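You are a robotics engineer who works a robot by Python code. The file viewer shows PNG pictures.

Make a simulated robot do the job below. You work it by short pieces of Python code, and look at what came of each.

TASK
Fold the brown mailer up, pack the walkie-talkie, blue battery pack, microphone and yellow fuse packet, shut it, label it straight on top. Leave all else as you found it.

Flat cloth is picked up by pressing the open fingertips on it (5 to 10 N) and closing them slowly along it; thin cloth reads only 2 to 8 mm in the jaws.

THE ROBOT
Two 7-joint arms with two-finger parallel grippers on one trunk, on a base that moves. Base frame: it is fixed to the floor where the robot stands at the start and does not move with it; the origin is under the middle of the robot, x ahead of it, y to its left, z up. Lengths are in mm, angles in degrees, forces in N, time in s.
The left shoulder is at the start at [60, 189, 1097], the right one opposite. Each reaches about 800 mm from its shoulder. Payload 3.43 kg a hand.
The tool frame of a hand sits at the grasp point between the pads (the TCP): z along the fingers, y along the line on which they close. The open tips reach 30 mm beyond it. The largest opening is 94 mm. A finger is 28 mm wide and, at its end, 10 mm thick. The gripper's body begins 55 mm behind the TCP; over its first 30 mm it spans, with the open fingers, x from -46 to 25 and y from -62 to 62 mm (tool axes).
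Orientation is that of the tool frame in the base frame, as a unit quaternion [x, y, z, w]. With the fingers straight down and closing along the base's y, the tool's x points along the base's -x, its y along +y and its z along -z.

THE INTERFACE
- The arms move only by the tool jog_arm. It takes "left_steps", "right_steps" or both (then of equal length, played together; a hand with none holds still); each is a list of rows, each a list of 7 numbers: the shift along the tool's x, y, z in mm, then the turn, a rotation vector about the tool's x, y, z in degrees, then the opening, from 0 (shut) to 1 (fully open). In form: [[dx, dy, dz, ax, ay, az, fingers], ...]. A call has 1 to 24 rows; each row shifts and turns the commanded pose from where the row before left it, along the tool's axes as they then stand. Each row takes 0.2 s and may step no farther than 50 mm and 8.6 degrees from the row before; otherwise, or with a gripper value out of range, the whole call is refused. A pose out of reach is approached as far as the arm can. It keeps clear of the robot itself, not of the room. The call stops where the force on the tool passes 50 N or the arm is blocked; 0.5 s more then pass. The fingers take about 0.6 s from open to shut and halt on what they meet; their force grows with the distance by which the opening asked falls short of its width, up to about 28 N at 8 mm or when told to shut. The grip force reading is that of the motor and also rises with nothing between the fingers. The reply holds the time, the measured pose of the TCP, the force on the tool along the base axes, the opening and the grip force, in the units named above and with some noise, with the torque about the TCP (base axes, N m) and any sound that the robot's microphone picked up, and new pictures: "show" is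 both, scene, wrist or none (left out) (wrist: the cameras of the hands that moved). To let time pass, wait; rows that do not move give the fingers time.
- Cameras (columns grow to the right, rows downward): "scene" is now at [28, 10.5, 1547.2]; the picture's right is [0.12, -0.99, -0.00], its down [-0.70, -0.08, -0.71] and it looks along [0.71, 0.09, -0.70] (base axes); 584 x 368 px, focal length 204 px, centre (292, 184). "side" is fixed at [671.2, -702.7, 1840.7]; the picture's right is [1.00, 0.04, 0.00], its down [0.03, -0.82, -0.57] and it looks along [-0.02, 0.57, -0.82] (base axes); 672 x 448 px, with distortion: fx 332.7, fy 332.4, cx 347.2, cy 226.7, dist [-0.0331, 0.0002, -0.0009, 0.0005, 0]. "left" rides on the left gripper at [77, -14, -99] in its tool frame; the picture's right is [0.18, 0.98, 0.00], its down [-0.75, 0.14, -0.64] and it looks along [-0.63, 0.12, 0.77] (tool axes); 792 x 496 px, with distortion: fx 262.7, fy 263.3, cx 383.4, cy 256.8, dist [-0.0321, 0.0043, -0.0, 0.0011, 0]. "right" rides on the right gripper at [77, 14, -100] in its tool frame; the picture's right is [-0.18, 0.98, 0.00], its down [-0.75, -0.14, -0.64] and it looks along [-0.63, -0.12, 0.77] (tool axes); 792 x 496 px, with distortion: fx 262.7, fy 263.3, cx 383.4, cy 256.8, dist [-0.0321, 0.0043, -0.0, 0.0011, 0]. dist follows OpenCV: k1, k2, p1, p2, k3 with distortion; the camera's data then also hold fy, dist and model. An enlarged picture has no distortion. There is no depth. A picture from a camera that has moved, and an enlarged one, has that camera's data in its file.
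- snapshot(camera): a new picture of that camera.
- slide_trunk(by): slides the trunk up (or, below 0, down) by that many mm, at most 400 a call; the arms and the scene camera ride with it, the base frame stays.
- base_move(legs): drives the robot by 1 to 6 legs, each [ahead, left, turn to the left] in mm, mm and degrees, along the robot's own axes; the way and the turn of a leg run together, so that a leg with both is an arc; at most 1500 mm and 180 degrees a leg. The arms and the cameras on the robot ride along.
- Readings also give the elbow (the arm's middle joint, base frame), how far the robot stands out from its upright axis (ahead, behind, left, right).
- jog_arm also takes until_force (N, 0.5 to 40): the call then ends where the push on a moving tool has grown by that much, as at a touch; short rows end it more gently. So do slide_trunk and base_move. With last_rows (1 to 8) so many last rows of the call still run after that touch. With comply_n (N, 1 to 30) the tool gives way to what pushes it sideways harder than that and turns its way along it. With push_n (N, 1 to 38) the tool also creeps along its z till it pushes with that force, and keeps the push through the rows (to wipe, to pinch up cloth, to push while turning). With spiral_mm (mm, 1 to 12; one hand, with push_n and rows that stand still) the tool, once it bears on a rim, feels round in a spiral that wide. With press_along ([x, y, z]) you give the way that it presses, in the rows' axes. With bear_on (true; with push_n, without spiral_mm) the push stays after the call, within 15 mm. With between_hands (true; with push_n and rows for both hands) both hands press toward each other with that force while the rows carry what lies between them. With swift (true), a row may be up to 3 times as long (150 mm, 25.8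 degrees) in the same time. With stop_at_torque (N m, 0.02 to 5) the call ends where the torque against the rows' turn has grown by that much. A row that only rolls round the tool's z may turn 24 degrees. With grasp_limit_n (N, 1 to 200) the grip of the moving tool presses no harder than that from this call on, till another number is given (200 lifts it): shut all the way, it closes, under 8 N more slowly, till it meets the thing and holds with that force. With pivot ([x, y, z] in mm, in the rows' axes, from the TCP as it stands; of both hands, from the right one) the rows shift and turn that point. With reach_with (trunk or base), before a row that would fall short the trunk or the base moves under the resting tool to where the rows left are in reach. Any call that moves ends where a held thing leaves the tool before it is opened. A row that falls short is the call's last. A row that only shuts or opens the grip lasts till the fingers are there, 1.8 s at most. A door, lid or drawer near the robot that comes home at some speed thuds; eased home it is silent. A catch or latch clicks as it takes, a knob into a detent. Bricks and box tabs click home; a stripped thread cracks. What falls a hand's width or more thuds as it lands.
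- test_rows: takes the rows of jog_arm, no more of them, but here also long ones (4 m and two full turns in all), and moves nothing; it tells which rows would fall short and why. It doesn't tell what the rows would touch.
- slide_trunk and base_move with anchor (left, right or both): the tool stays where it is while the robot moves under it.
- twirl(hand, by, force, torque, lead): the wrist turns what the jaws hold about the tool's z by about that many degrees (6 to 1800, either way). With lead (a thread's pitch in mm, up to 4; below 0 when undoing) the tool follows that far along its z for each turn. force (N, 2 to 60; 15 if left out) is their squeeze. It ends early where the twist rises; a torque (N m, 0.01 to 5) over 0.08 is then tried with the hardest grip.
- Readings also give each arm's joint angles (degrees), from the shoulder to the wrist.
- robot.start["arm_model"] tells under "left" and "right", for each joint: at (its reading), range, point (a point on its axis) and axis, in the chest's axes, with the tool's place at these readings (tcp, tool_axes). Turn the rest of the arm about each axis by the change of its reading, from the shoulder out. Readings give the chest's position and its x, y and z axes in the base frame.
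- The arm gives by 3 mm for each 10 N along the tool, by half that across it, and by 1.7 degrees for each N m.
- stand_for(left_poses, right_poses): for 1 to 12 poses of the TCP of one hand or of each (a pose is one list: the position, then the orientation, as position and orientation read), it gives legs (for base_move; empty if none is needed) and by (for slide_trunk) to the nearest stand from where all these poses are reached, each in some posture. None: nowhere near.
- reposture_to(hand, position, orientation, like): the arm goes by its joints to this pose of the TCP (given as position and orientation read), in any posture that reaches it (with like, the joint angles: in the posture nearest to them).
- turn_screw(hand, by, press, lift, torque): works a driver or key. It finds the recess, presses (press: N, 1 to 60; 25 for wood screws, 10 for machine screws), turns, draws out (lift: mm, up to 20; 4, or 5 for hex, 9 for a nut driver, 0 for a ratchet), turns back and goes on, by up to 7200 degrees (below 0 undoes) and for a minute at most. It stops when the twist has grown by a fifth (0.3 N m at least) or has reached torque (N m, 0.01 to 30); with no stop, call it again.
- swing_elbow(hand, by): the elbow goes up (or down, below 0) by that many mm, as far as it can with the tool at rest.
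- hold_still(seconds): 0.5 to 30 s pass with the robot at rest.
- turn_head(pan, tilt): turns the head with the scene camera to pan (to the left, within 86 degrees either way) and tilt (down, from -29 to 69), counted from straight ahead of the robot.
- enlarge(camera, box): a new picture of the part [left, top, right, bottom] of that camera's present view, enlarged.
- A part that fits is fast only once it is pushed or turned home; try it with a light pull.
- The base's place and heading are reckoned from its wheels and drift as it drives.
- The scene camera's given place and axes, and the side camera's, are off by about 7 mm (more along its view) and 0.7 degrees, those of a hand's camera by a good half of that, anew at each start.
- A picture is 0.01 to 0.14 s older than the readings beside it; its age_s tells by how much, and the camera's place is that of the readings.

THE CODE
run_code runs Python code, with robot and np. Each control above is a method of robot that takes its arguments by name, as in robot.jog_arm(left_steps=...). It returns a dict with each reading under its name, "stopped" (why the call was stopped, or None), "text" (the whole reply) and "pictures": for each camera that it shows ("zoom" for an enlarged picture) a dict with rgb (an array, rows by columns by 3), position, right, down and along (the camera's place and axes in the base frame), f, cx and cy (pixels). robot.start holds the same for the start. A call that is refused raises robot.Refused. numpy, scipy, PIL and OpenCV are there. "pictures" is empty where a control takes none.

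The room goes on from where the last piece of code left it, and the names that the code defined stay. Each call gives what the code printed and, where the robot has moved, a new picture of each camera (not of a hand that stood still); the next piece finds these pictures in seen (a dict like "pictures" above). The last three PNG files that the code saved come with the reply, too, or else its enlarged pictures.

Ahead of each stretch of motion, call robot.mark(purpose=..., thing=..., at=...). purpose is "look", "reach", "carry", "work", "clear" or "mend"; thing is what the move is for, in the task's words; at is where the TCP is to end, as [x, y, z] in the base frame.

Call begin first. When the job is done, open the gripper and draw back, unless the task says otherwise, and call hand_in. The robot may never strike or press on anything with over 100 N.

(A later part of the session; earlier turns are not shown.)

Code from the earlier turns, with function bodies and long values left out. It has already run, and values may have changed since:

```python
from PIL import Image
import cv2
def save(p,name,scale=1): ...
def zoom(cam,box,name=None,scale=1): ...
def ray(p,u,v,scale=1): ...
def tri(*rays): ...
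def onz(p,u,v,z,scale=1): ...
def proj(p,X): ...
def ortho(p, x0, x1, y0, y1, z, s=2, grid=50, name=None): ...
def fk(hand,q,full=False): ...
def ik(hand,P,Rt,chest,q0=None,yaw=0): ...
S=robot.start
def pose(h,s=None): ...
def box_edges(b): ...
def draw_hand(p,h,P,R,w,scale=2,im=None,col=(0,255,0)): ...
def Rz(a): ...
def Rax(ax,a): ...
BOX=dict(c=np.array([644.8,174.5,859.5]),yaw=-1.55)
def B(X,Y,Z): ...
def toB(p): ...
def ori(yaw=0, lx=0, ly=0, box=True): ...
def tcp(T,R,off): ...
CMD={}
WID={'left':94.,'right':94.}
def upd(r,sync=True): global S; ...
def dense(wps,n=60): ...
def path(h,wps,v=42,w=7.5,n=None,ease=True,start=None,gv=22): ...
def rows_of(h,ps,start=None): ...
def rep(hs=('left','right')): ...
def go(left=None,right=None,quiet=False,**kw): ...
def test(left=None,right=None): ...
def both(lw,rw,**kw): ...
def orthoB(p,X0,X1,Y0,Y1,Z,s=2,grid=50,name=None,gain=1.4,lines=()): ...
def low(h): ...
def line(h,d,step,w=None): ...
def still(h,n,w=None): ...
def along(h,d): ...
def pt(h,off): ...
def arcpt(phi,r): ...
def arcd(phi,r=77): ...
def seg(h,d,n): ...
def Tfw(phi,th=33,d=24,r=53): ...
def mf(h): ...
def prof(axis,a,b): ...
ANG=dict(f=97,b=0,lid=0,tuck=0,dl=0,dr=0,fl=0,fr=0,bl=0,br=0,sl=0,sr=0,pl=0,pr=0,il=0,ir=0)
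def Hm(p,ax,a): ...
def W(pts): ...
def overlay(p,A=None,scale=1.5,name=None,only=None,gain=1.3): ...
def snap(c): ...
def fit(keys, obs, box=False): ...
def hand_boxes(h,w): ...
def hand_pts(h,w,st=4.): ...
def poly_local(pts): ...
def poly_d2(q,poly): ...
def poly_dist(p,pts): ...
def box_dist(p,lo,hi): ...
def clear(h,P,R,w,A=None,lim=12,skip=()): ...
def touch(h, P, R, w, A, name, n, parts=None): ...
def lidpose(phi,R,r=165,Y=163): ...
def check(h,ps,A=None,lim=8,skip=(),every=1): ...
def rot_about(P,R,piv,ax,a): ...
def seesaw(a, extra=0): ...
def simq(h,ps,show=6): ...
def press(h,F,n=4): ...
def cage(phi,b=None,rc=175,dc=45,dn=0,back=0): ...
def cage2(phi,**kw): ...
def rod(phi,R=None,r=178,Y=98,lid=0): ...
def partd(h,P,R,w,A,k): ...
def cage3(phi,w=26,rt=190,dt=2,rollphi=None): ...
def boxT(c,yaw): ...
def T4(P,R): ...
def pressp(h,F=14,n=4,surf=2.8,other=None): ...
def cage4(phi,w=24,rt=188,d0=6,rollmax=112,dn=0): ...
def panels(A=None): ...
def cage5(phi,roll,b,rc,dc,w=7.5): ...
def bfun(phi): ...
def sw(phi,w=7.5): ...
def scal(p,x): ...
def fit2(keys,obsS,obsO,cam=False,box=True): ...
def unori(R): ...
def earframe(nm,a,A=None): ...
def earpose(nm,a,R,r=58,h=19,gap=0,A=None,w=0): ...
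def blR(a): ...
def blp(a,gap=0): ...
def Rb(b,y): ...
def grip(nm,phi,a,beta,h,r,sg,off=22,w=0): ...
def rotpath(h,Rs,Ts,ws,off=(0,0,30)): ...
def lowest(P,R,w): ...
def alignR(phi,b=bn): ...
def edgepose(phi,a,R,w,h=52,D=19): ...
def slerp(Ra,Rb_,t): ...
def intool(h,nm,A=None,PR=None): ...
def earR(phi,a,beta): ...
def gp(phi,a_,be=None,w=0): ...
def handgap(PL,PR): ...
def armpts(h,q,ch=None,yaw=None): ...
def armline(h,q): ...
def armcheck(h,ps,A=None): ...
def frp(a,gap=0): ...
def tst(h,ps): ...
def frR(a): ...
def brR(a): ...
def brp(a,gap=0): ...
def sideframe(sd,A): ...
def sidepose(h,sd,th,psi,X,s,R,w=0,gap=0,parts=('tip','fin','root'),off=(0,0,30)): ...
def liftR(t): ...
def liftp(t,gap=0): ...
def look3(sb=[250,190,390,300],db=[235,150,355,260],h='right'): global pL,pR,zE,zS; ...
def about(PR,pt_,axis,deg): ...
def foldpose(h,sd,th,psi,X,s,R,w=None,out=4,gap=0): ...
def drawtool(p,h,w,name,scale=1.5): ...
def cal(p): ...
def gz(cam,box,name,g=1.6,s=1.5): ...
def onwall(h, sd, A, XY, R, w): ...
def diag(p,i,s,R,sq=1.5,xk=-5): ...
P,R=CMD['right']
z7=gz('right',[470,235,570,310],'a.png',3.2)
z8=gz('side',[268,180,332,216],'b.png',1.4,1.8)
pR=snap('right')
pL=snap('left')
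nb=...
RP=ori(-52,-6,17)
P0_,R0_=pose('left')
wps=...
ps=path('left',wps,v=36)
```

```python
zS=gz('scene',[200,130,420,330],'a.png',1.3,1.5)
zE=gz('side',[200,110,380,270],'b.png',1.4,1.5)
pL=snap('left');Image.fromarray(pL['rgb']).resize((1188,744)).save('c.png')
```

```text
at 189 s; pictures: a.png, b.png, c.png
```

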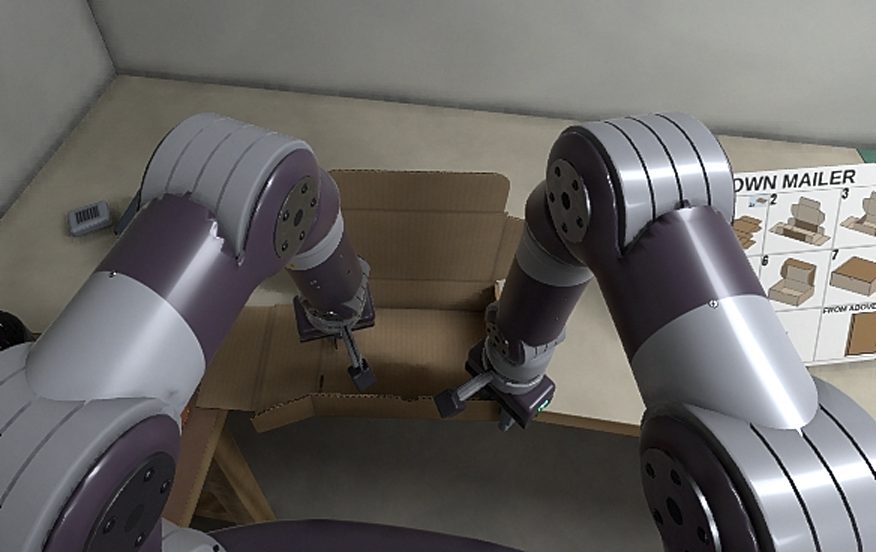

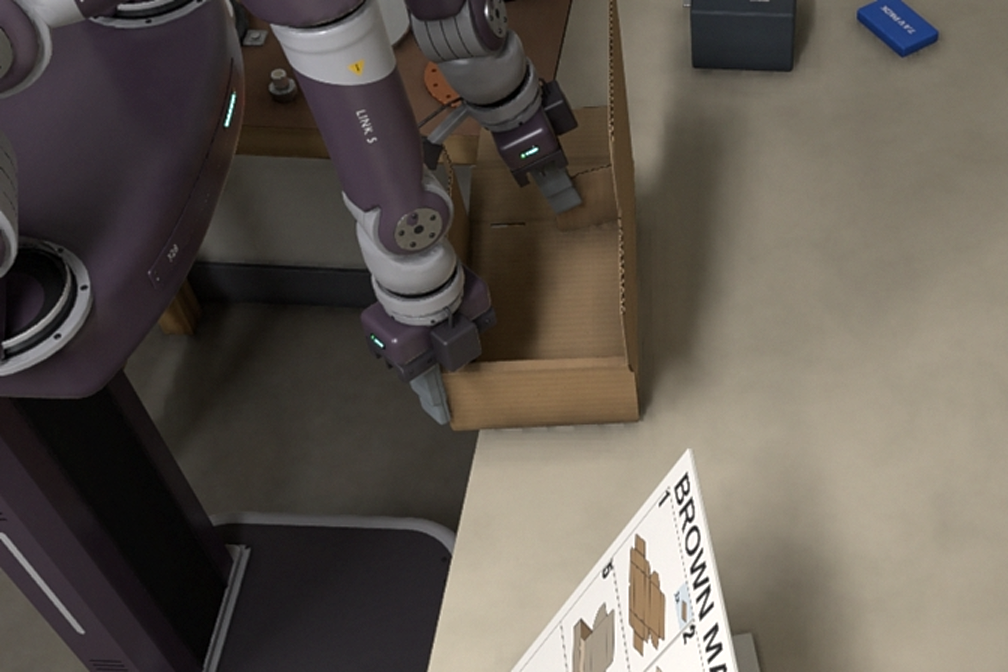

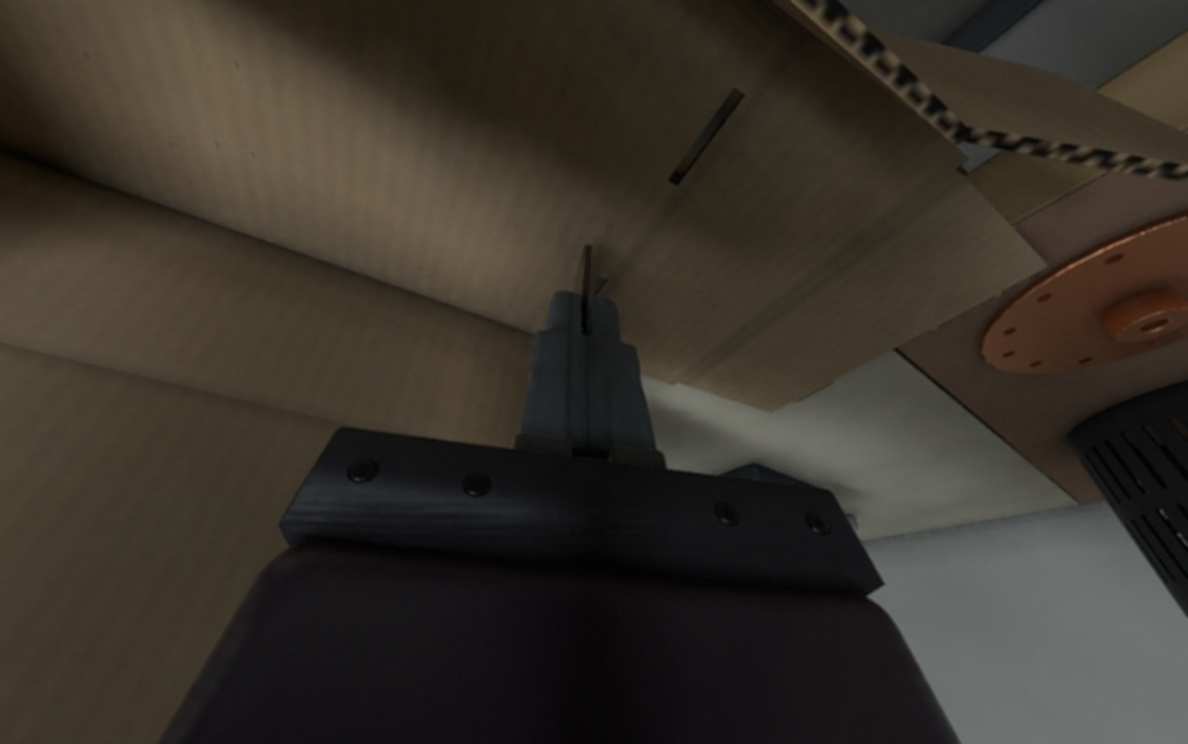

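```python
def evalpose(h,P,R,w,A=None,q0=None):
    o='left' if h=='right' else 'right';q=np.array(S[h+'_joint angles'] if q0 is None else q0,float);ch=np.array(S['chest position'])
    q,e=ik(h,P,R,ch,q,yaw=S['robot x, y, heading'][2]);L=armline(h,q);Lo=armline(o,S[o+'_joint angles']);Po=(*pose(o),S[o+'_gripper_width'])
    PN=panels(A);Lb=(L-BOX['c'])@Rz(BOX['yaw'])
    return q.round(),round(e,1),round(min(poly_dist(Lb,PN[k]).min() for k in('lid','tuck','dl','dr'))-50),round(np.linalg.norm(L[:,None]-Lo[None],axis=2).min()-110),handgap(*(((P,R,w),Po) if h=='left' else (Po,(P,R,w))))
for yaw in(-60,-30,0,25):
  for ly in(25,35,45):
    for lx,X in((-5,25),(-10,40)):
        R=ori(yaw,lx,ly);P=tcp(B(X,-122,86),R,(0,0,30))
        c=clear('left',P,R,0,lim=15,skip=('pr','ir','sr','br','fr'))
        print(yaw,ly,lx,X,*evalpose('left',P,R,0,q0=[0,10,50,90,60,20,-60]),c)
```

```text
-60 25 -5 25 [-27.  22.  50.  76.  53.  22. -74.] 0.0 31 16 4.2 {'lid': (10.6, 'body')}
-60 25 -10 40 [-28.  20.  54.  73.  57.  18. -77.] 0.0 36 12 4.3 {'lid': (3.6, 'body')}
-60 35 -5 25 [-23.  16.  66.  67.  73.  29. -95.] 0.0 31 44 7.6 {'lid': (10.5, 'body')}
-60 35 -10 40 [-24.  12.  72.  62.  77.  25. -97.] 0.0 36 39 10.8 {'lid': (3.5, 'body')}
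-60 45 -5 25 [ -19.   15.   74.   62.   87.   38. -111.] 0.0 31 69 15.0 {'lid': (10.4, 'body')}
-60 45 -10 40 [ -19.   12.   80.   57.   92.   34. -113.] 0.0 36 66 18.5 {'lid': (3.4, 'body')}
-30 25 -5 25 [-27.  26.  43.  81.  58.  21. -49.] 0.0 31 16 9.2 {}
-30 25 -10 40 [-28.  24.  46.  80.  63.  16. -54.] 0.0 36 12 9.8 {'lid': (11.5, 'motor')}
-30 35 -5 25 [-23.  19.  58.  73.  78.  28. -71.] 0.0 31 43 11.7 {}
-30 35 -10 40 [-24.  16.  65.  69.  83.  24. -74.] 0.0 36 39 11.2 {'lid': (11.4, 'motor')}
-30 45 -5 25 [-19.  18.  66.  69.  91.  37. -85.] 0.0 31 70 12.4 {}
-30 45 -10 40 [-19.  15.  72.  65.  97.  34. -89.] 0.0 36 66 13.6 {'lid': (11.3, 'motor')}
0 25 -5 25 [-27.  29.  36.  86.  62.  20. -23.] 0.0 31 16 0.3 {}
0 25 -10 40 [-28.  28.  38.  85.  70.  16. -31.] 0.0 36 12 0.2 {'lid': (14.7, 'motor')}
0 35 -5 25 [-23.  23.  51.  79.  82.  28. -46.] 0.0 31 43 1.4 {}
0 35 -10 40 [-24.  20.  57.  75.  89.  24. -51.] 0.0 36 39 0.9 {'lid': (14.6, 'motor')}
0 45 -5 25 [-19.  22.  59.  75.  94.  38. -60.] 0.0 31 70 7.6 {}
0 45 -10 40 [-19.  19.  64.  72. 101.  35. -64.] 0.0 36 65 1.9 {'lid': (14.4, 'motor')}
25 25 -5 25 [-27.  32.  30.  90.  65.  20.  -1.] 0.0 31 16 0.6 {}
25 25 -10 40 [-28.  31.  32.  90.  75.  15. -11.] 0.0 36 12 0.8 {'lid': (11.1, 'motor')}
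25 35 -5 25 [-23.  26.  45.  84.  86.  28. -24.] 0.0 31 43 1.0 {}
25 35 -10 40 [-24.  23.  51.  80.  94.  24. -31.] 0.0 36 39 0.4 {'lid': (11.0, 'motor')}
25 45 -5 25 [-19.  25.  53.  80.  97.  38. -38.] 0.0 31 69 1.3 {}
25 45 -10 40 [-19.  22.  58.  77. 104.  35. -43.] 0.0 36 65 0.7 {'lid': (10.9, 'motor')}
at 189 s; pictures: none, as the robot has not moved
```

```python
from scipy.spatial import cKDTree
def gapparts(PL,PR):
    a={k:p@PL[1].T+PL[0] for k,p in hand_pts('left',PL[2],6.).items()};b={k:cKDTree(p@PR[1].T+PR[0]) for k,p in hand_pts('right',PR[2],6.).items()}
    return sorted((round(float(t.query(p)[0].min()),1),k,n) for k,p in a.items() for n,t in b.items())[:3]
PRr=(*pose('right'),21.5)
for k,p in hand_pts('right',21.5,6.).items():
    q=(p@PRr[1].T+PRr[0]-BOX['c'])@Rz(BOX['yaw']);print(k,q.min(0).round(),q.max(0).round())
for yaw in(-45,-30,-15,0):
  for ly in(35,45,55):
    for lx,X in((0,30),(-4,35)):
        R=ori(yaw,lx,ly);P=tcp(B(X,-122,86),R,(0,0,30))
        c=clear('left',P,R,0,lim=20,skip=('pr','ir','sr','br','fr'))
        print(yaw,ly,lx,X,*evalpose('left',P,R,0,q0=[0,10,50,90,60,20,-60])[:4],gapparts((P,R,0),PRr)[:2],c)
```

```text
tip+ [ -81. -122.   24.] [-55. -94.  47.]
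fin+ [ -81. -122.   46.] [-52. -91.  95.]
root+ [ -81. -121.   94.] [-51. -89. 110.]
tip- [-105. -144.   24.] [ -78. -116.   47.]
fin- [-107. -146.   46.] [ -78. -114.   95.]
root- [-108. -145.   94.] [ -78. -114.  110.]
body [-133. -169.  108.] [-27. -65. 158.]
motor [ -77. -164.  123.] [ -35. -122.  168.]
wrist [-121. -157.  155.] [-39. -72. 295.]
cam [-146.  -72.  140.] [-98. -24. 177.]
stalk [-123.  -92.  161.] [-86. -54. 182.]
-45 35 0 30 [-21.  25.  52.  71.  68.  34. -77.] 0.0 5 57 [(16.1, 'body', 'body'), (24.0, 'body', 'wrist')] {'lid': (0.4, 'body'), 'tuck': (12.5, 'wrist')}
-45 35 -4 35 [-22.  21.  58.  70.  73.  30. -81.] 0.0 17 51 [(12.5, 'body', 'body'), (22.0, 'body', 'wrist')] {'lid': (1.5, 'body')}
-45 45 0 30 [-17.  24.  60.  67.  81.  41. -93.] 0.0 5 81 [(21.9, 'body', 'body'), (32.9, 'body', 'wrist')] {'lid': (0.3, 'body'), 'tuck': (12.6, 'wrist')}
-45 45 -4 35 [-18.  20.  66.  65.  86.  39. -96.] 0.0 16 76 [(19.4, 'body', 'body'), (30.3, 'body', 'wrist')] {'lid': (1.4, 'body')}
-45 55 0 30 [ -13.   27.   63.   64.   89.   51. -104.] 0.0 5 102 [(29.8, 'body', 'body'), (37.7, 'fin-', 'body')] {'lid': (0.2, 'body'), 'tuck': (12.6, 'wrist'), 'dl': (18.0, 'wrist')}
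-45 55 -4 35 [ -14.   24.   68.   63.   95.   49. -107.] 0.0 16 97 [(27.4, 'body', 'body'), (39.2, 'body', 'wrist')] {'lid': (1.3, 'body')}
-30 35 0 30 [-21.  26.  49.  74.  69.  33. -64.] 0.0 5 57 [(20.1, 'body', 'body'), (25.0, 'body', 'wrist')] {'lid': (3.6, 'motor'), 'tuck': (12.5, 'wrist')}
-30 35 -4 35 [-22.  23.  54.  73.  75.  30. -68.] 0.0 17 51 [(17.0, 'body', 'body'), (23.1, 'cam', 'body')] {'lid': (5.6, 'motor')}
-30 45 0 30 [-17.  25.  57.  70.  82.  41. -79.] 0.0 5 81 [(23.2, 'body', 'body'), (31.2, 'body', 'wrist')] {'lid': (3.5, 'motor'), 'tuck': (12.6, 'wrist')}
-30 45 -4 35 [-18.  22.  62.  68.  88.  38. -83.] 0.0 17 76 [(20.0, 'body', 'body'), (29.4, 'body', 'wrist')] {'lid': (5.5, 'motor')}
-30 55 0 30 [-13.  29.  60.  67.  90.  51. -90.] 0.0 5 102 [(29.5, 'body', 'body'), (37.6, 'fin-', 'body')] {'lid': (3.4, 'motor'), 'tuck': (12.6, 'wrist'), 'dl': (18.0, 'wrist')}
-30 55 -4 35 [-14.  25.  65.  66.  96.  49. -93.] 0.0 16 97 [(26.9, 'body', 'body'), (37.8, 'body', 'wrist')] {'lid': (5.4, 'motor')}
-15 35 0 30 [-21.  28.  46.  76.  70.  33. -51.] 0.0 5 57 [(16.5, 'cam', 'wrist'), (27.1, 'cam', 'stalk')] {'lid': (3.5, 'motor'), 'tuck': (13.2, 'wrist')}
-15 35 -4 35 [-22.  24.  51.  76.  76.  29. -55.] 0.0 17 51 [(12.1, 'cam', 'wrist'), (21.9, 'cam', 'stalk')] {'lid': (5.5, 'motor')}
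-15 45 0 30 [-17.  27.  54.  72.  83.  41. -66.] 0.0 5 81 [(28.5, 'cam', 'body'), (28.5, 'cam', 'cam')] {'lid': (3.4, 'motor'), 'tuck': (13.2, 'wrist')}
-15 45 -4 35 [-18.  23.  59.  71.  89.  38. -70.] 0.0 17 76 [(22.1, 'cam', 'body'), (24.9, 'cam', 'cam')] {'lid': (5.4, 'motor')}
-15 55 0 30 [-13.  30.  57.  69.  91.  51. -76.] 0.0 5 102 [(34.2, 'body', 'body'), (34.7, 'cam', 'cam')] {'lid': (3.3, 'motor'), 'tuck': (13.3, 'wrist'), 'dl': (18.0, 'wrist')}
-15 55 -4 35 [-14.  27.  62.  69.  97.  49. -80.] 0.0 16 97 [(28.9, 'cam', 'cam'), (29.0, 'cam', 'body')] {'lid': (5.3, 'motor')}
0 35 0 30 [-21.  29.  43.  79.  72.  33. -37.] 0.0 5 57 [(1.3, 'cam', 'wrist'), (26.2, 'cam', 'stalk')] {'lid': (6.8, 'motor'), 'tuck': (15.5, 'wrist')}
0 35 -4 35 [-22.  26.  47.  78.  78.  29. -42.] 0.0 17 51 [(1.4, 'cam', 'wrist'), (19.8, 'cam', 'stalk')] {'lid': (8.8, 'motor')}
0 45 0 30 [-17.  28.  51.  75.  84.  41. -52.] 0.0 5 81 [(15.4, 'cam', 'wrist'), (28.5, 'cam', 'body')] {'lid': (6.7, 'motor'), 'tuck': (15.5, 'wrist')}
0 45 -4 35 [-18.  25.  55.  74.  91.  38. -57.] 0.0 17 76 [(10.1, 'cam', 'wrist'), (22.1, 'cam', 'body')] {'lid': (8.7, 'motor')}
0 55 0 30 [-13.  31.  55.  72.  92.  51. -62.] 0.0 5 102 [(31.3, 'cam', 'body'), (32.7, 'cam', 'wrist')] {'lid': (6.6, 'motor'), 'tuck': (15.5, 'wrist'), 'dl': (18.3, 'wrist')}
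0 55 -4 35 [-14.  28.  59.  72.  98.  49. -66.] 0.0 16 97 [(24.9, 'cam', 'body'), (26.7, 'cam', 'wrist')] {'lid': (8.5, 'motor')}
at 189 s; pictures: none, as the robot has not moved
```

```python
BOX['c']=np.array([451.5,163.3,859.8]);BOX['yaw']=5.8
print(toB(pose('left')[0]),unori(pose('left')[1]))
ch=np.array(S['chest position']);hd=S['robot x, y, heading'][2]
def fkw(h,q):
    p,R=fk(h,q);return Rz(hd)@p+np.array(S['chest position']),Rz(hd)@R
Rp=ori(-24,-3,45)
o,e,n=sideframe('r',{});print('inner wall top',o,e,n, panels()['pr'].round(1))
Cn=np.array([24,-121.8,84.0])
# end face touches the corner 3 mm below its middle
Pp=tcp(B(*Cn),Rp,(0,0,30));dn=Rz(BOX['yaw'])@np.array([0,np.cos(np.pi/4),-np.sin(np.pi/4)]);Pp=Pp-3*dn
P0,R0_=CMD['left'];up=-R0_[:,2]
Pa=P0+up*48+Rz(BOX['yaw'])@[0,4,0]
qa,_=ik('left',Pa,R0_,ch,S['left_joint angles'],yaw=hd);qb,_=ik('left',Pp+[0,0,22],Rp,ch,[-18,24,58,71,87,39,-73],yaw=hd);print(qa.round(),qb.round())
wps=[(P0,R0_,16),(P0+up*22+Rz(BOX['yaw'])@[0,2,0],R0_,16),(Pa,R0_,14)]
for t in(0.2,0.4,0.6,0.8):
    P,R=fkw('left',qa+(qb-qa)*t);print(t,toB(P+30*R[:,2]).round(),unori(R).round());wps.append((P,R,max(0,14-t*30)))
wps+=[(Pp+[0,0,22],Rp,0),(Pp+[0,0,7],Rp,0)]
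ps=path('left',wps,v=36,w=6.5)
check('left',ps,{'bl':108},lim=10);armcheck('left',ps);simq('left',ps,8);print(tst('left',ps))
```

```text
[ 12.2 103.6  74.5] [ 16.4 -15.8  -5.3]
inner wall top [   0.  -121.8   83.2] [ 0. -0. -1.] [-0. -1.  0.] [[ -79.  -128.6   80. ]
 [  79.  -128.6   80. ]
 [  79.  -121.8   83.2]
 [ -79.  -121.8   83.2]]
[-16.  12.  42. 110. 108. -11. -71.] [-18.  18.  59.  74.  87.  38. -75.]
0.2 [31. 51. 85.] [  8. -17.   6.]
0.4 [43. -1. 84.] [ -1. -17.  17.]
0.6 [ 46. -49.  89.] [ -9. -14.  28.]
0.8 [ 39. -90.  97.] [-17.  -9.  37.]
left 14 rows; near: {'bl': (1.3, 'tip+', 0), 'pr': (3.5, 'tip+', 13), 'ir': (3.5, 'tip+', 13)}
  arm to sign, lid, other arm; hand gap [365.  23.  71.  20.] [13 13 13 12]
    0 [-15  15  55  96 100 -11 -64   0]
    2 [-16  12  41 110 108 -11 -71   0]
    4 [-17  13  45 103 105  -1 -73   0]
    6 [-17  16  47  97 103   9 -76   0]
    7 [-17  17  47  95 101  14 -78   0]
    9 [-18  21  47  91  98  24 -80   0]
    11 [-18  24  45  87  94  35 -82   0]
    13 [-18  28  46  84  94  39 -85   0]
    max step [0.7 2.  9.7 9.8 5.6 5.2 5.1] max err 0.0
every row is in reach
at 189 s; pictures: scene, side
```

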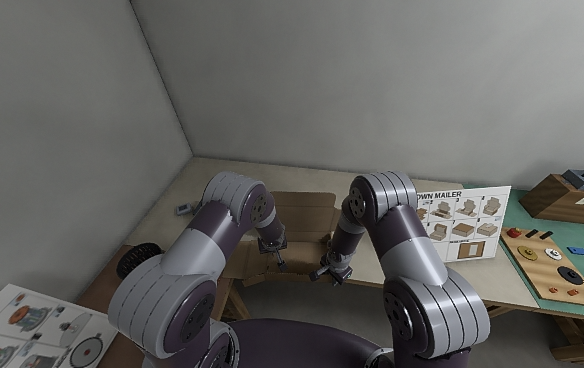

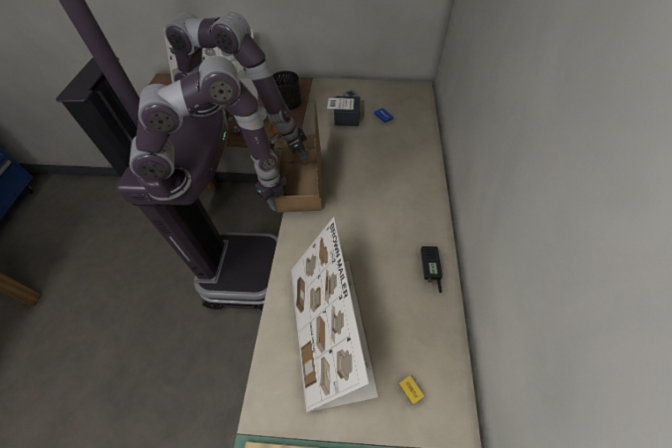

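```python
robot.mark(purpose='reach',thing='top of the right side wall of the brown mailer',at=[float(x) for x in Pp+[0,0,7]])
WID['left']=16
ps=still('left',3,16)+path('left',wps[1:],v=32,w=6)
WID['left']=0
r=go(left=ps)
ANG['bl']=60
look3(h='left')
```

```text
left tcp [481.6  65.5 973.4] tipsB [  21.6 -121.5   92.4] err [-2.6  2.1 -0.7] [ 0.1 -0.2 -0.3] F [1.1, 0.7, -0.2] T [-0.06, -0.03, 0.01] w 0.0 g 21.7 q [-18  25  52  80  93  39 -84]
t 193.4 stopped: None {"left joints allow a turn about the tool's z of": [110.0, -50.0], 'stops so far': '2, the hardest at 67 N'}
at 193 s; pictures: scene, left, side, a.png, b.png, c.png
```

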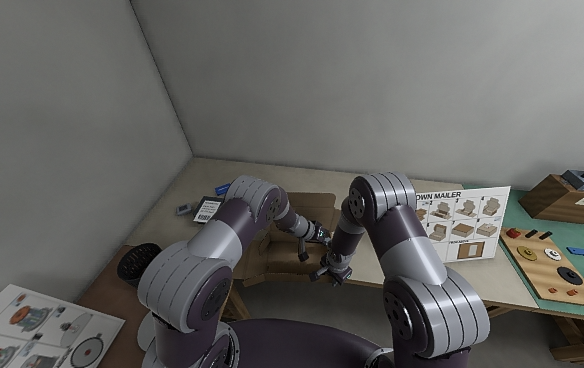

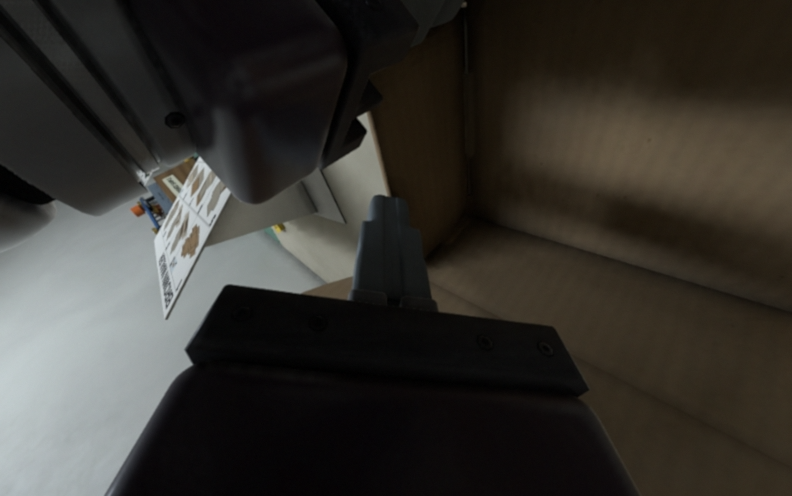

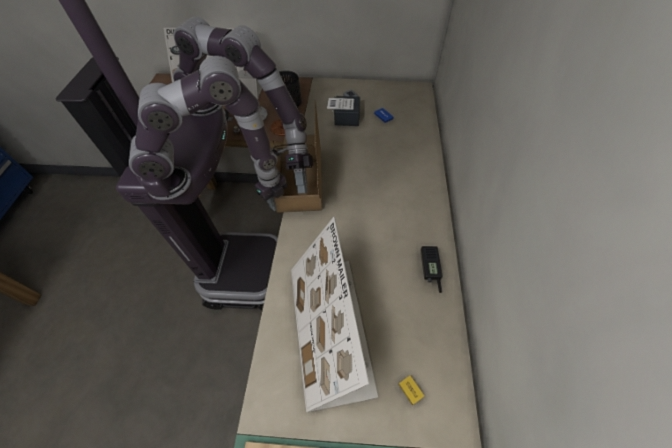

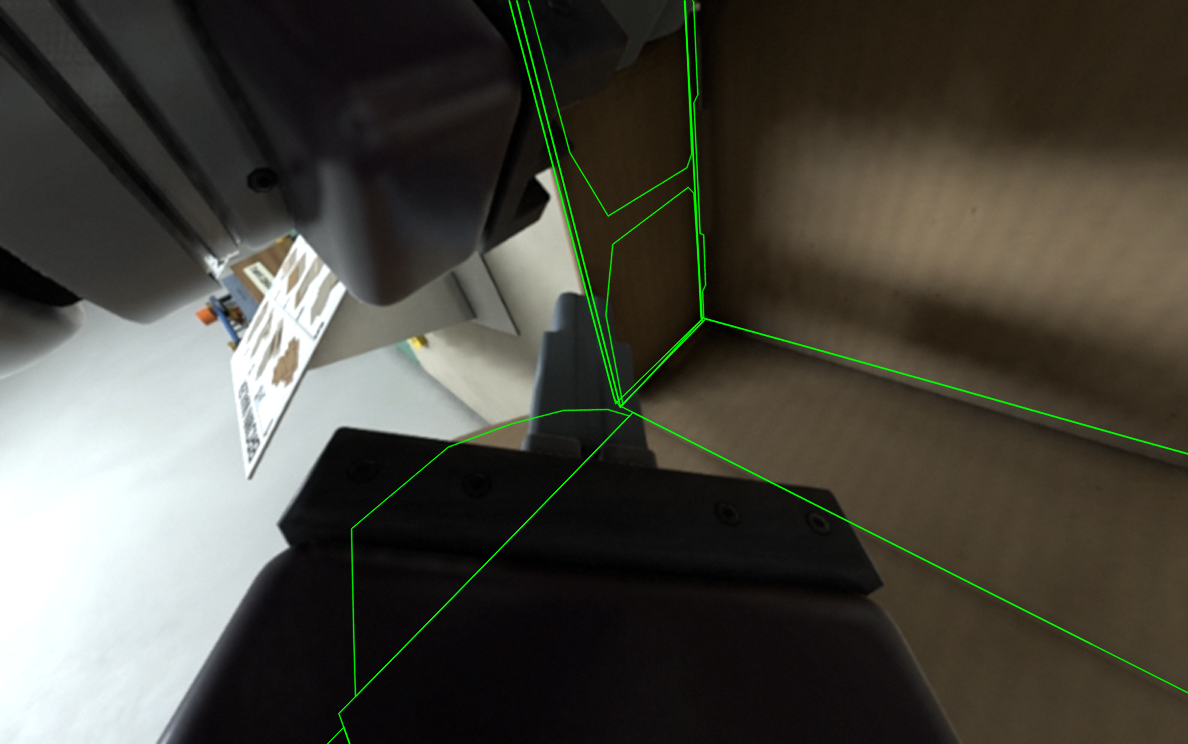

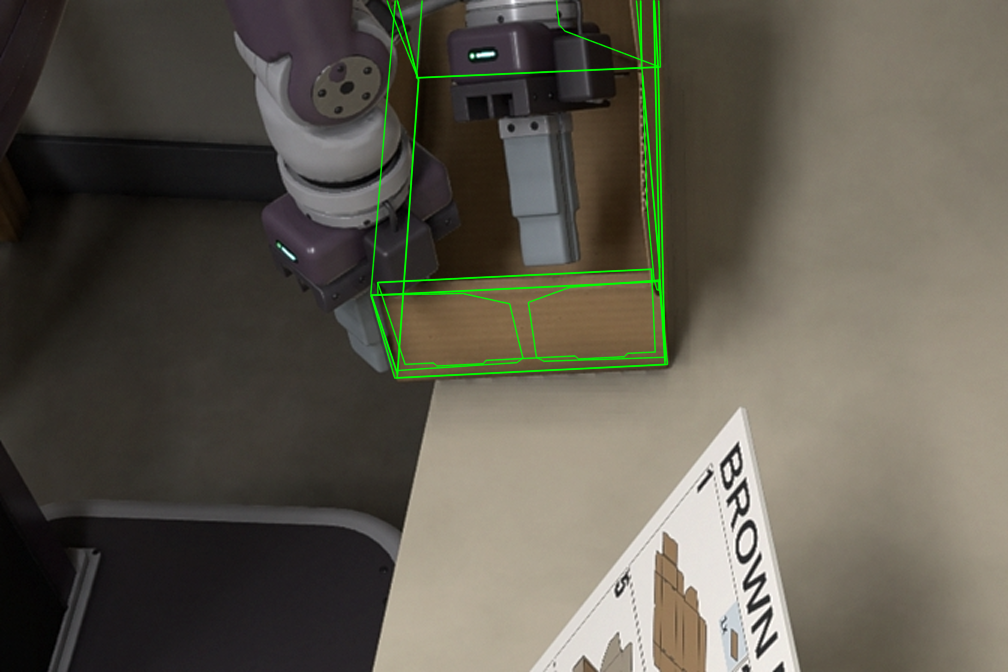

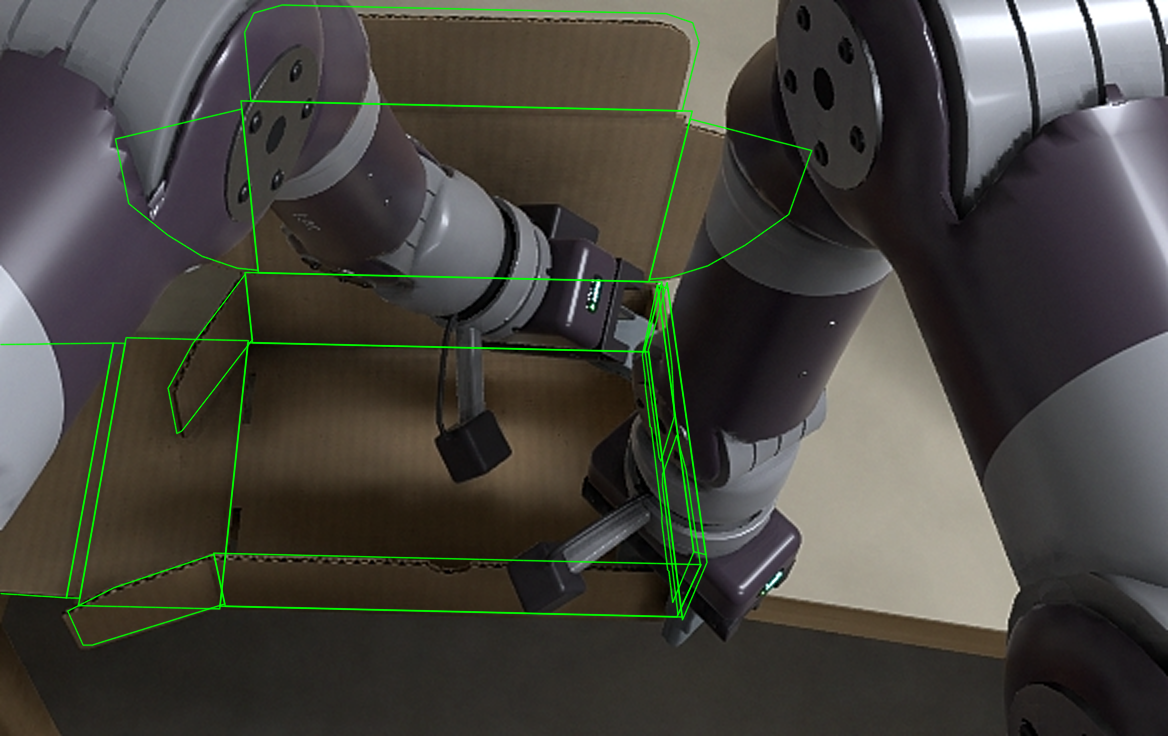

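```python
robot.mark(purpose='work',thing='top of the right side wall: press its tabs into the slots',at=[float(x) for x in CMD['left'][0]-[0,0,18]])
ps=seg('left',[0,0,-18],8);ps+=[ps[-1]]*2
r=go(left=ps);print(r['text'][-600:]);rep(('right',))
pL=snap('left');Image.fromarray(np.clip(cv2.resize(pL['rgb'][0:300,300:600],None,fx=3,fy=3,interpolation=cv2.INTER_CUBIC)*2.2,0,255).astype(np.uint8)).save('a.png')
zE=gz('side',[255,165,335,220],'b.png',1.5,1.3)
```

```text
left tcp [482.1  67.5 961. ] tipsB [  22.2 -119.8   80.2] err [-2.1  4.1  4.9] [-0.5 -0.  -0.4] F [-3.7, 2.6, 11.2] T [-0.25, 0.16, -0.09] w 0.0 g 22.6 q [-18  27  53  78  94  39 -85]
t 195.6 stopped: None {'left_mean force': [-2.15, 1.67, 11.85], 'right_mean force': [0.56, -0.68, 11.96], "left joints allow a turn about the tool's z of": [110.0, -270.0], 'stops so far': '2, the hardest at 67 N'}
_mean force: [0.56, -0.68, 11.96]
right_ft_torque: [0.5, -0.23, 0.14]
right_gripper_width: 21.4
right_finger_force: 13.6
right_joint angles: [-19.1, 31.5, 30.6, 114.0, -17.4, 4.6, 78.9]
right_elbow: [338.4, 23.8, 1387.2]
left joints allow a turn about the tool's z of: [110.0, -270.0]
trunk travel left (down, up): [-777.0, 213.0]
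robot x, y, heading: [48.0, 135.9, -0.3]
stands out: [476.0, 248.0, 272.0, 272.0]
chest position: [47.8, 136.5, 1207.9]
chest axes: [[1.0, -0.0018, 0.0004], [0.0018, 1.0, -0.0004], [-0.0004, 0.0004, 1.0]]
head pan, tilt: [6.9, 44.5]
stops so far: 2, the hardest at 67 N
right tcp [383.3  37.9 914.2] tipsB [ -80.6 -118.7   24.4] err [ 0.1 -0.3  3.6] [ 0.5 -0.8  0.5] F [0.7, -1.3, 11.6] T [0.5, -0.23, 0.14] w 21.4 g 13.6 q [-19  32  31 114 -17   5  79]
t 195.6 stopped: None {'left_mean force': [-2.15, 1.67, 11.85], 'right_mean force': [0.56, -0.68, 11.96], "left joints allow a turn about the tool's z of": [110.0, -270.0], 'stops so far': '2, the hardest at 67 N'}
at 196 s; pictures: scene, left, side, a.png, b.png
```

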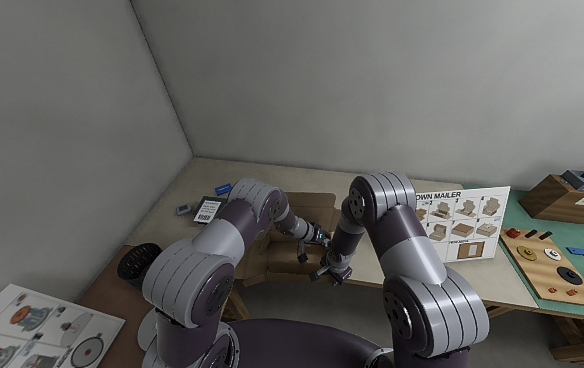

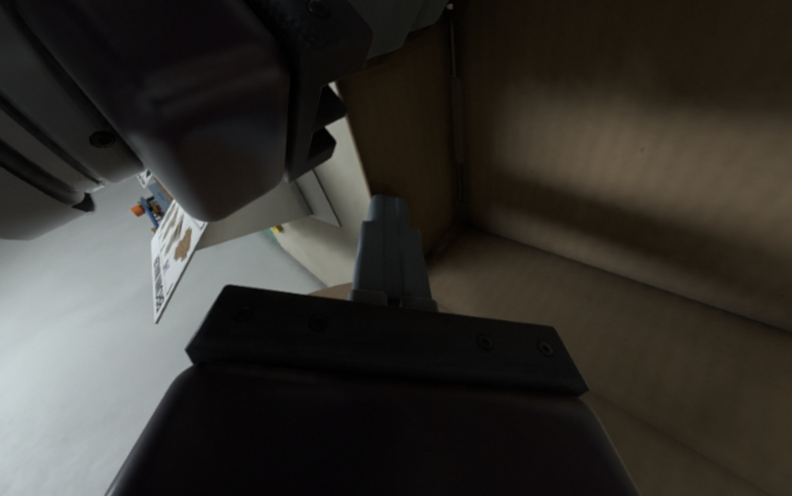

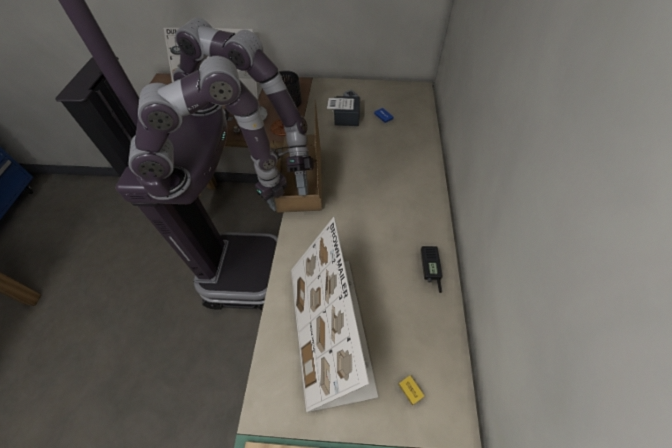

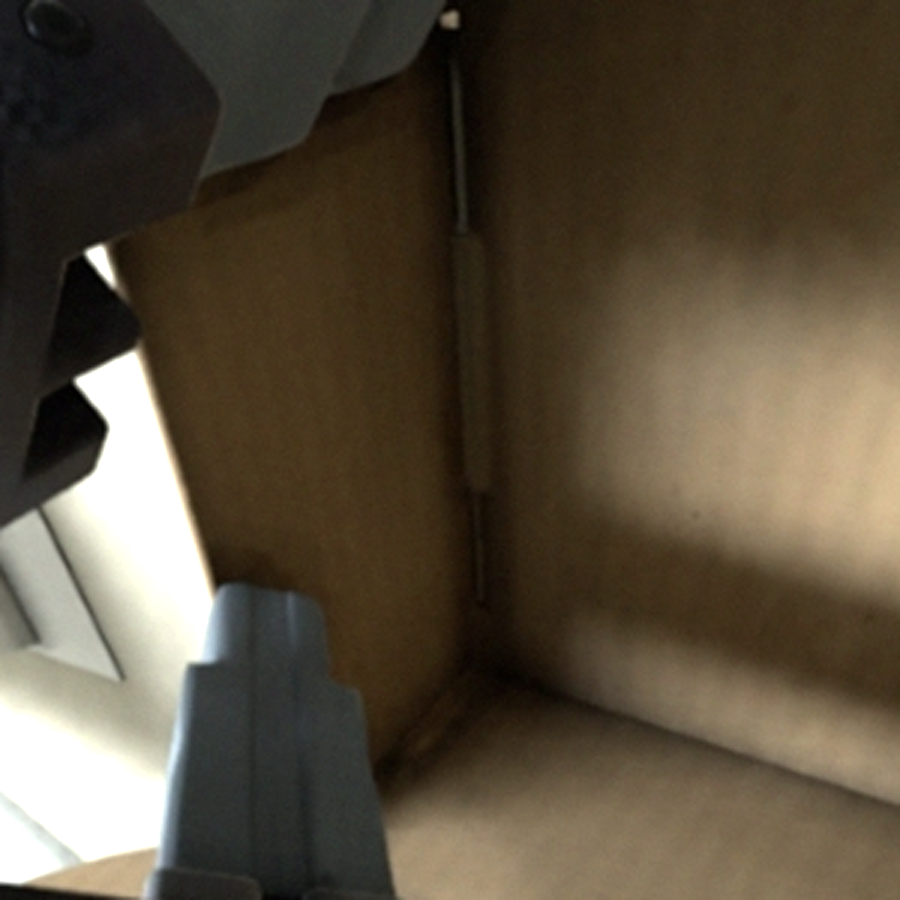

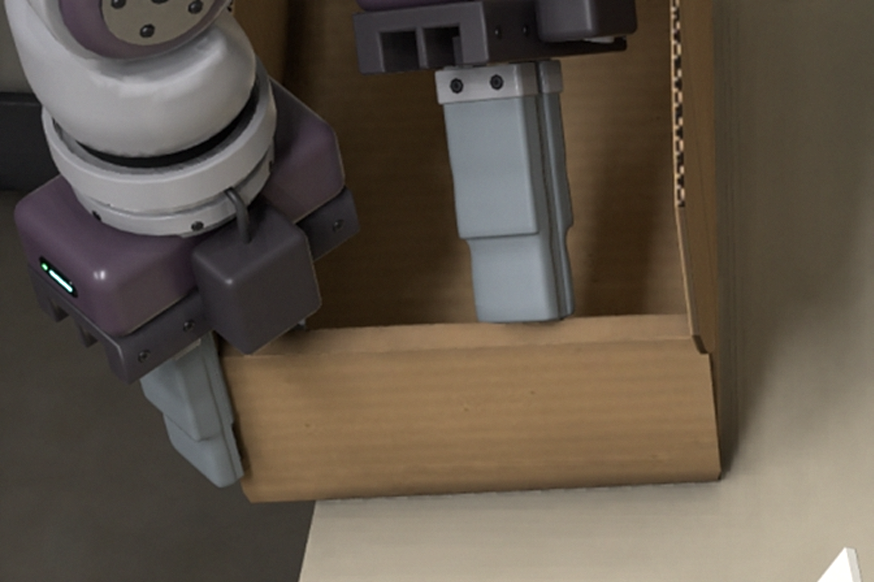

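```python
d=Rz(BOX['yaw'])@np.array([0,-4,-6.5])
robot.mark(purpose='work',thing='top of the right side wall: press its tabs into the slots',at=[float(x) for x in CMD['left'][0]+d])
ps=seg('left',d,5);ps+=[ps[-1]]*2
r=go(left=ps);rep(('right',))
pL=snap('left');Image.fromarray(np.clip(cv2.resize(pL['rgb'][0:300,300:600],None,fx=3,fy=3,interpolation=cv2.INTER_CUBIC)*2.2,0,255).astype(np.uint8)).save('a.png')
zE=gz('side',[255,165,335,220],'b.png',1.5,1.3)
```

```text
left tcp [483.5  66.6 960.3] tipsB [  23.5 -121.    79.7] err [-1.1  7.2 10.7] [-1.1 -0.3 -0.5] F [-6.3, 15.3, 28.3] T [-0.43, 0.15, -0.18] w 0.0 g 22.3 q [-18  28  53  77  94  40 -86]
t 197.1 stopped: None {'left_mean force': [-6.17, 14.68, 29.19], 'right_mean force': [5.91, -9.05, 12.61], "left joints allow a turn about the tool's z of": [110.0, -40.0], 'stops so far': '2, the hardest at 67 N'}
right tcp [383.2  38.  913.9] tipsB [ -80.7 -118.5   24.1] err [-0.  -0.2  3.3] [ 0.6 -0.7  0.2] F [6.2, -9.1, 13.0] T [0.72, -0.1, 0.12] w 21.3 g 14.3 q [-19  32  30 114 -17   4  78]
t 197.1 stopped: None {'left_mean force': [-6.17, 14.68, 29.19], 'right_mean force': [5.91, -9.05, 12.61], "left joints allow a turn about the tool's z of": [110.0, -40.0], 'stops so far': '2, the hardest at 67 N'}
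at 197 s; pictures: scene, side, a.png, b.png
```

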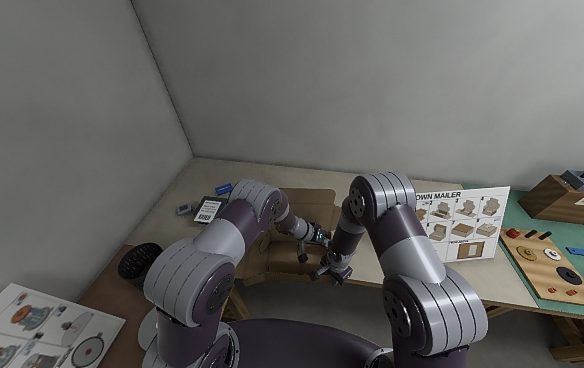

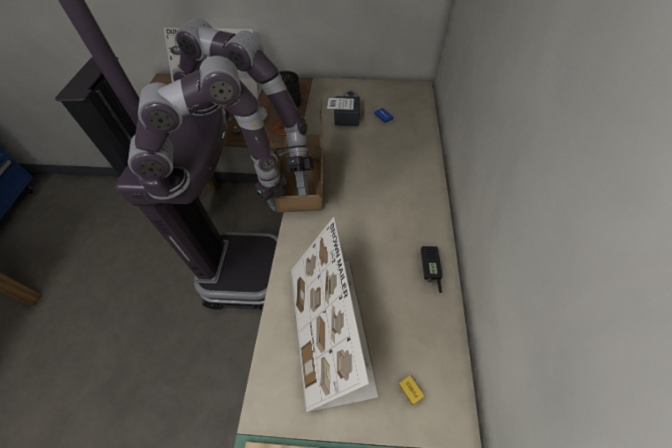

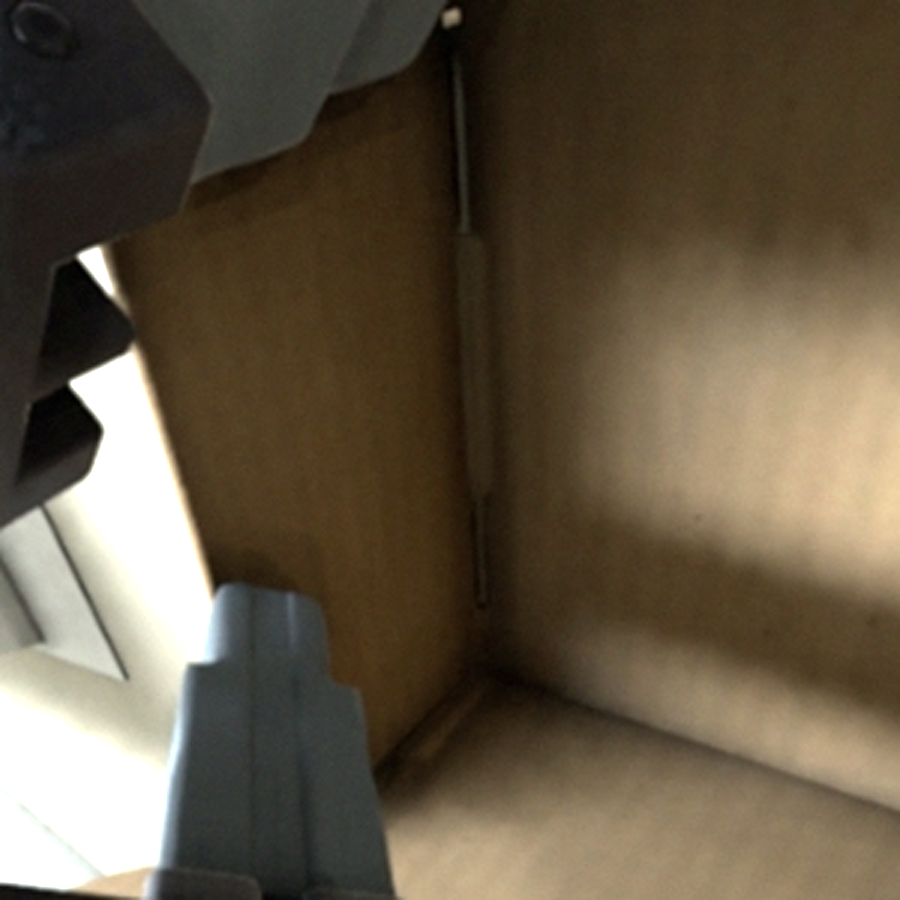

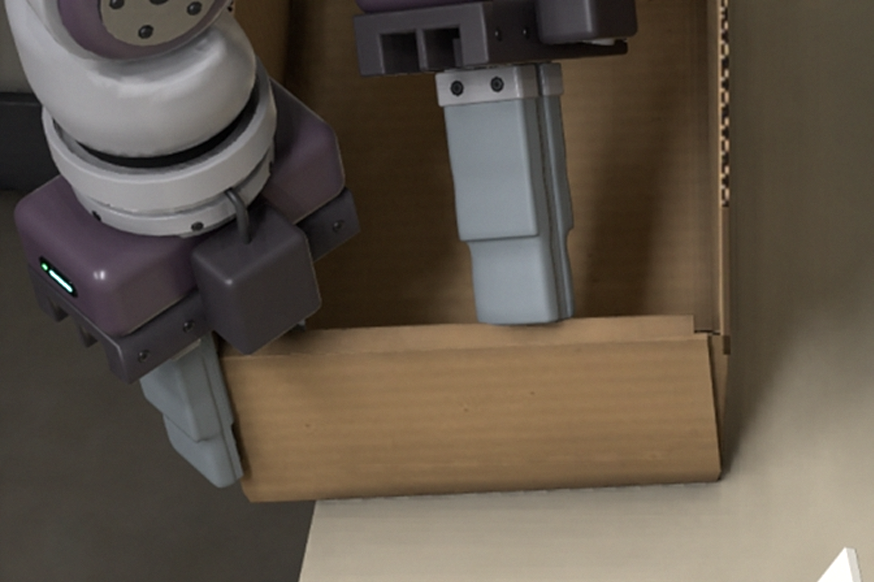

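```python
def avgz(cam,box,n=4):
    zs=[zoom(cam,box) for _ in range(n)];z=dict(zs[0]);z['rgb']=np.mean([a['rgb'].astype(float) for a in zs],0);return z
def show(z,name,g=1.0,s=1.0,gam=1.0):
    im=(np.clip(z['rgb']/255.*g,0,1)**gam*255).astype(np.uint8);Image.fromarray(cv2.resize(im,None,fx=s,fy=s,interpolation=cv2.INTER_CUBIC)).save(name)
z1=avgz('left',[410,0,510,110]);show(z1,'a.png',2.5,1.5,0.8)
z2=avgz('left',[410,130,510,260]);show(z2,'b.png',2.5,1.5,0.8)
pR=snap('right');show(pR,'c.png',1.8,1.5,0.8);print(z1['rgb'].shape,z2['rgb'].shape)
```

```text
(498, 792, 3) (498, 792, 3)
at 197 s; pictures: a.png, b.png, c.png
```

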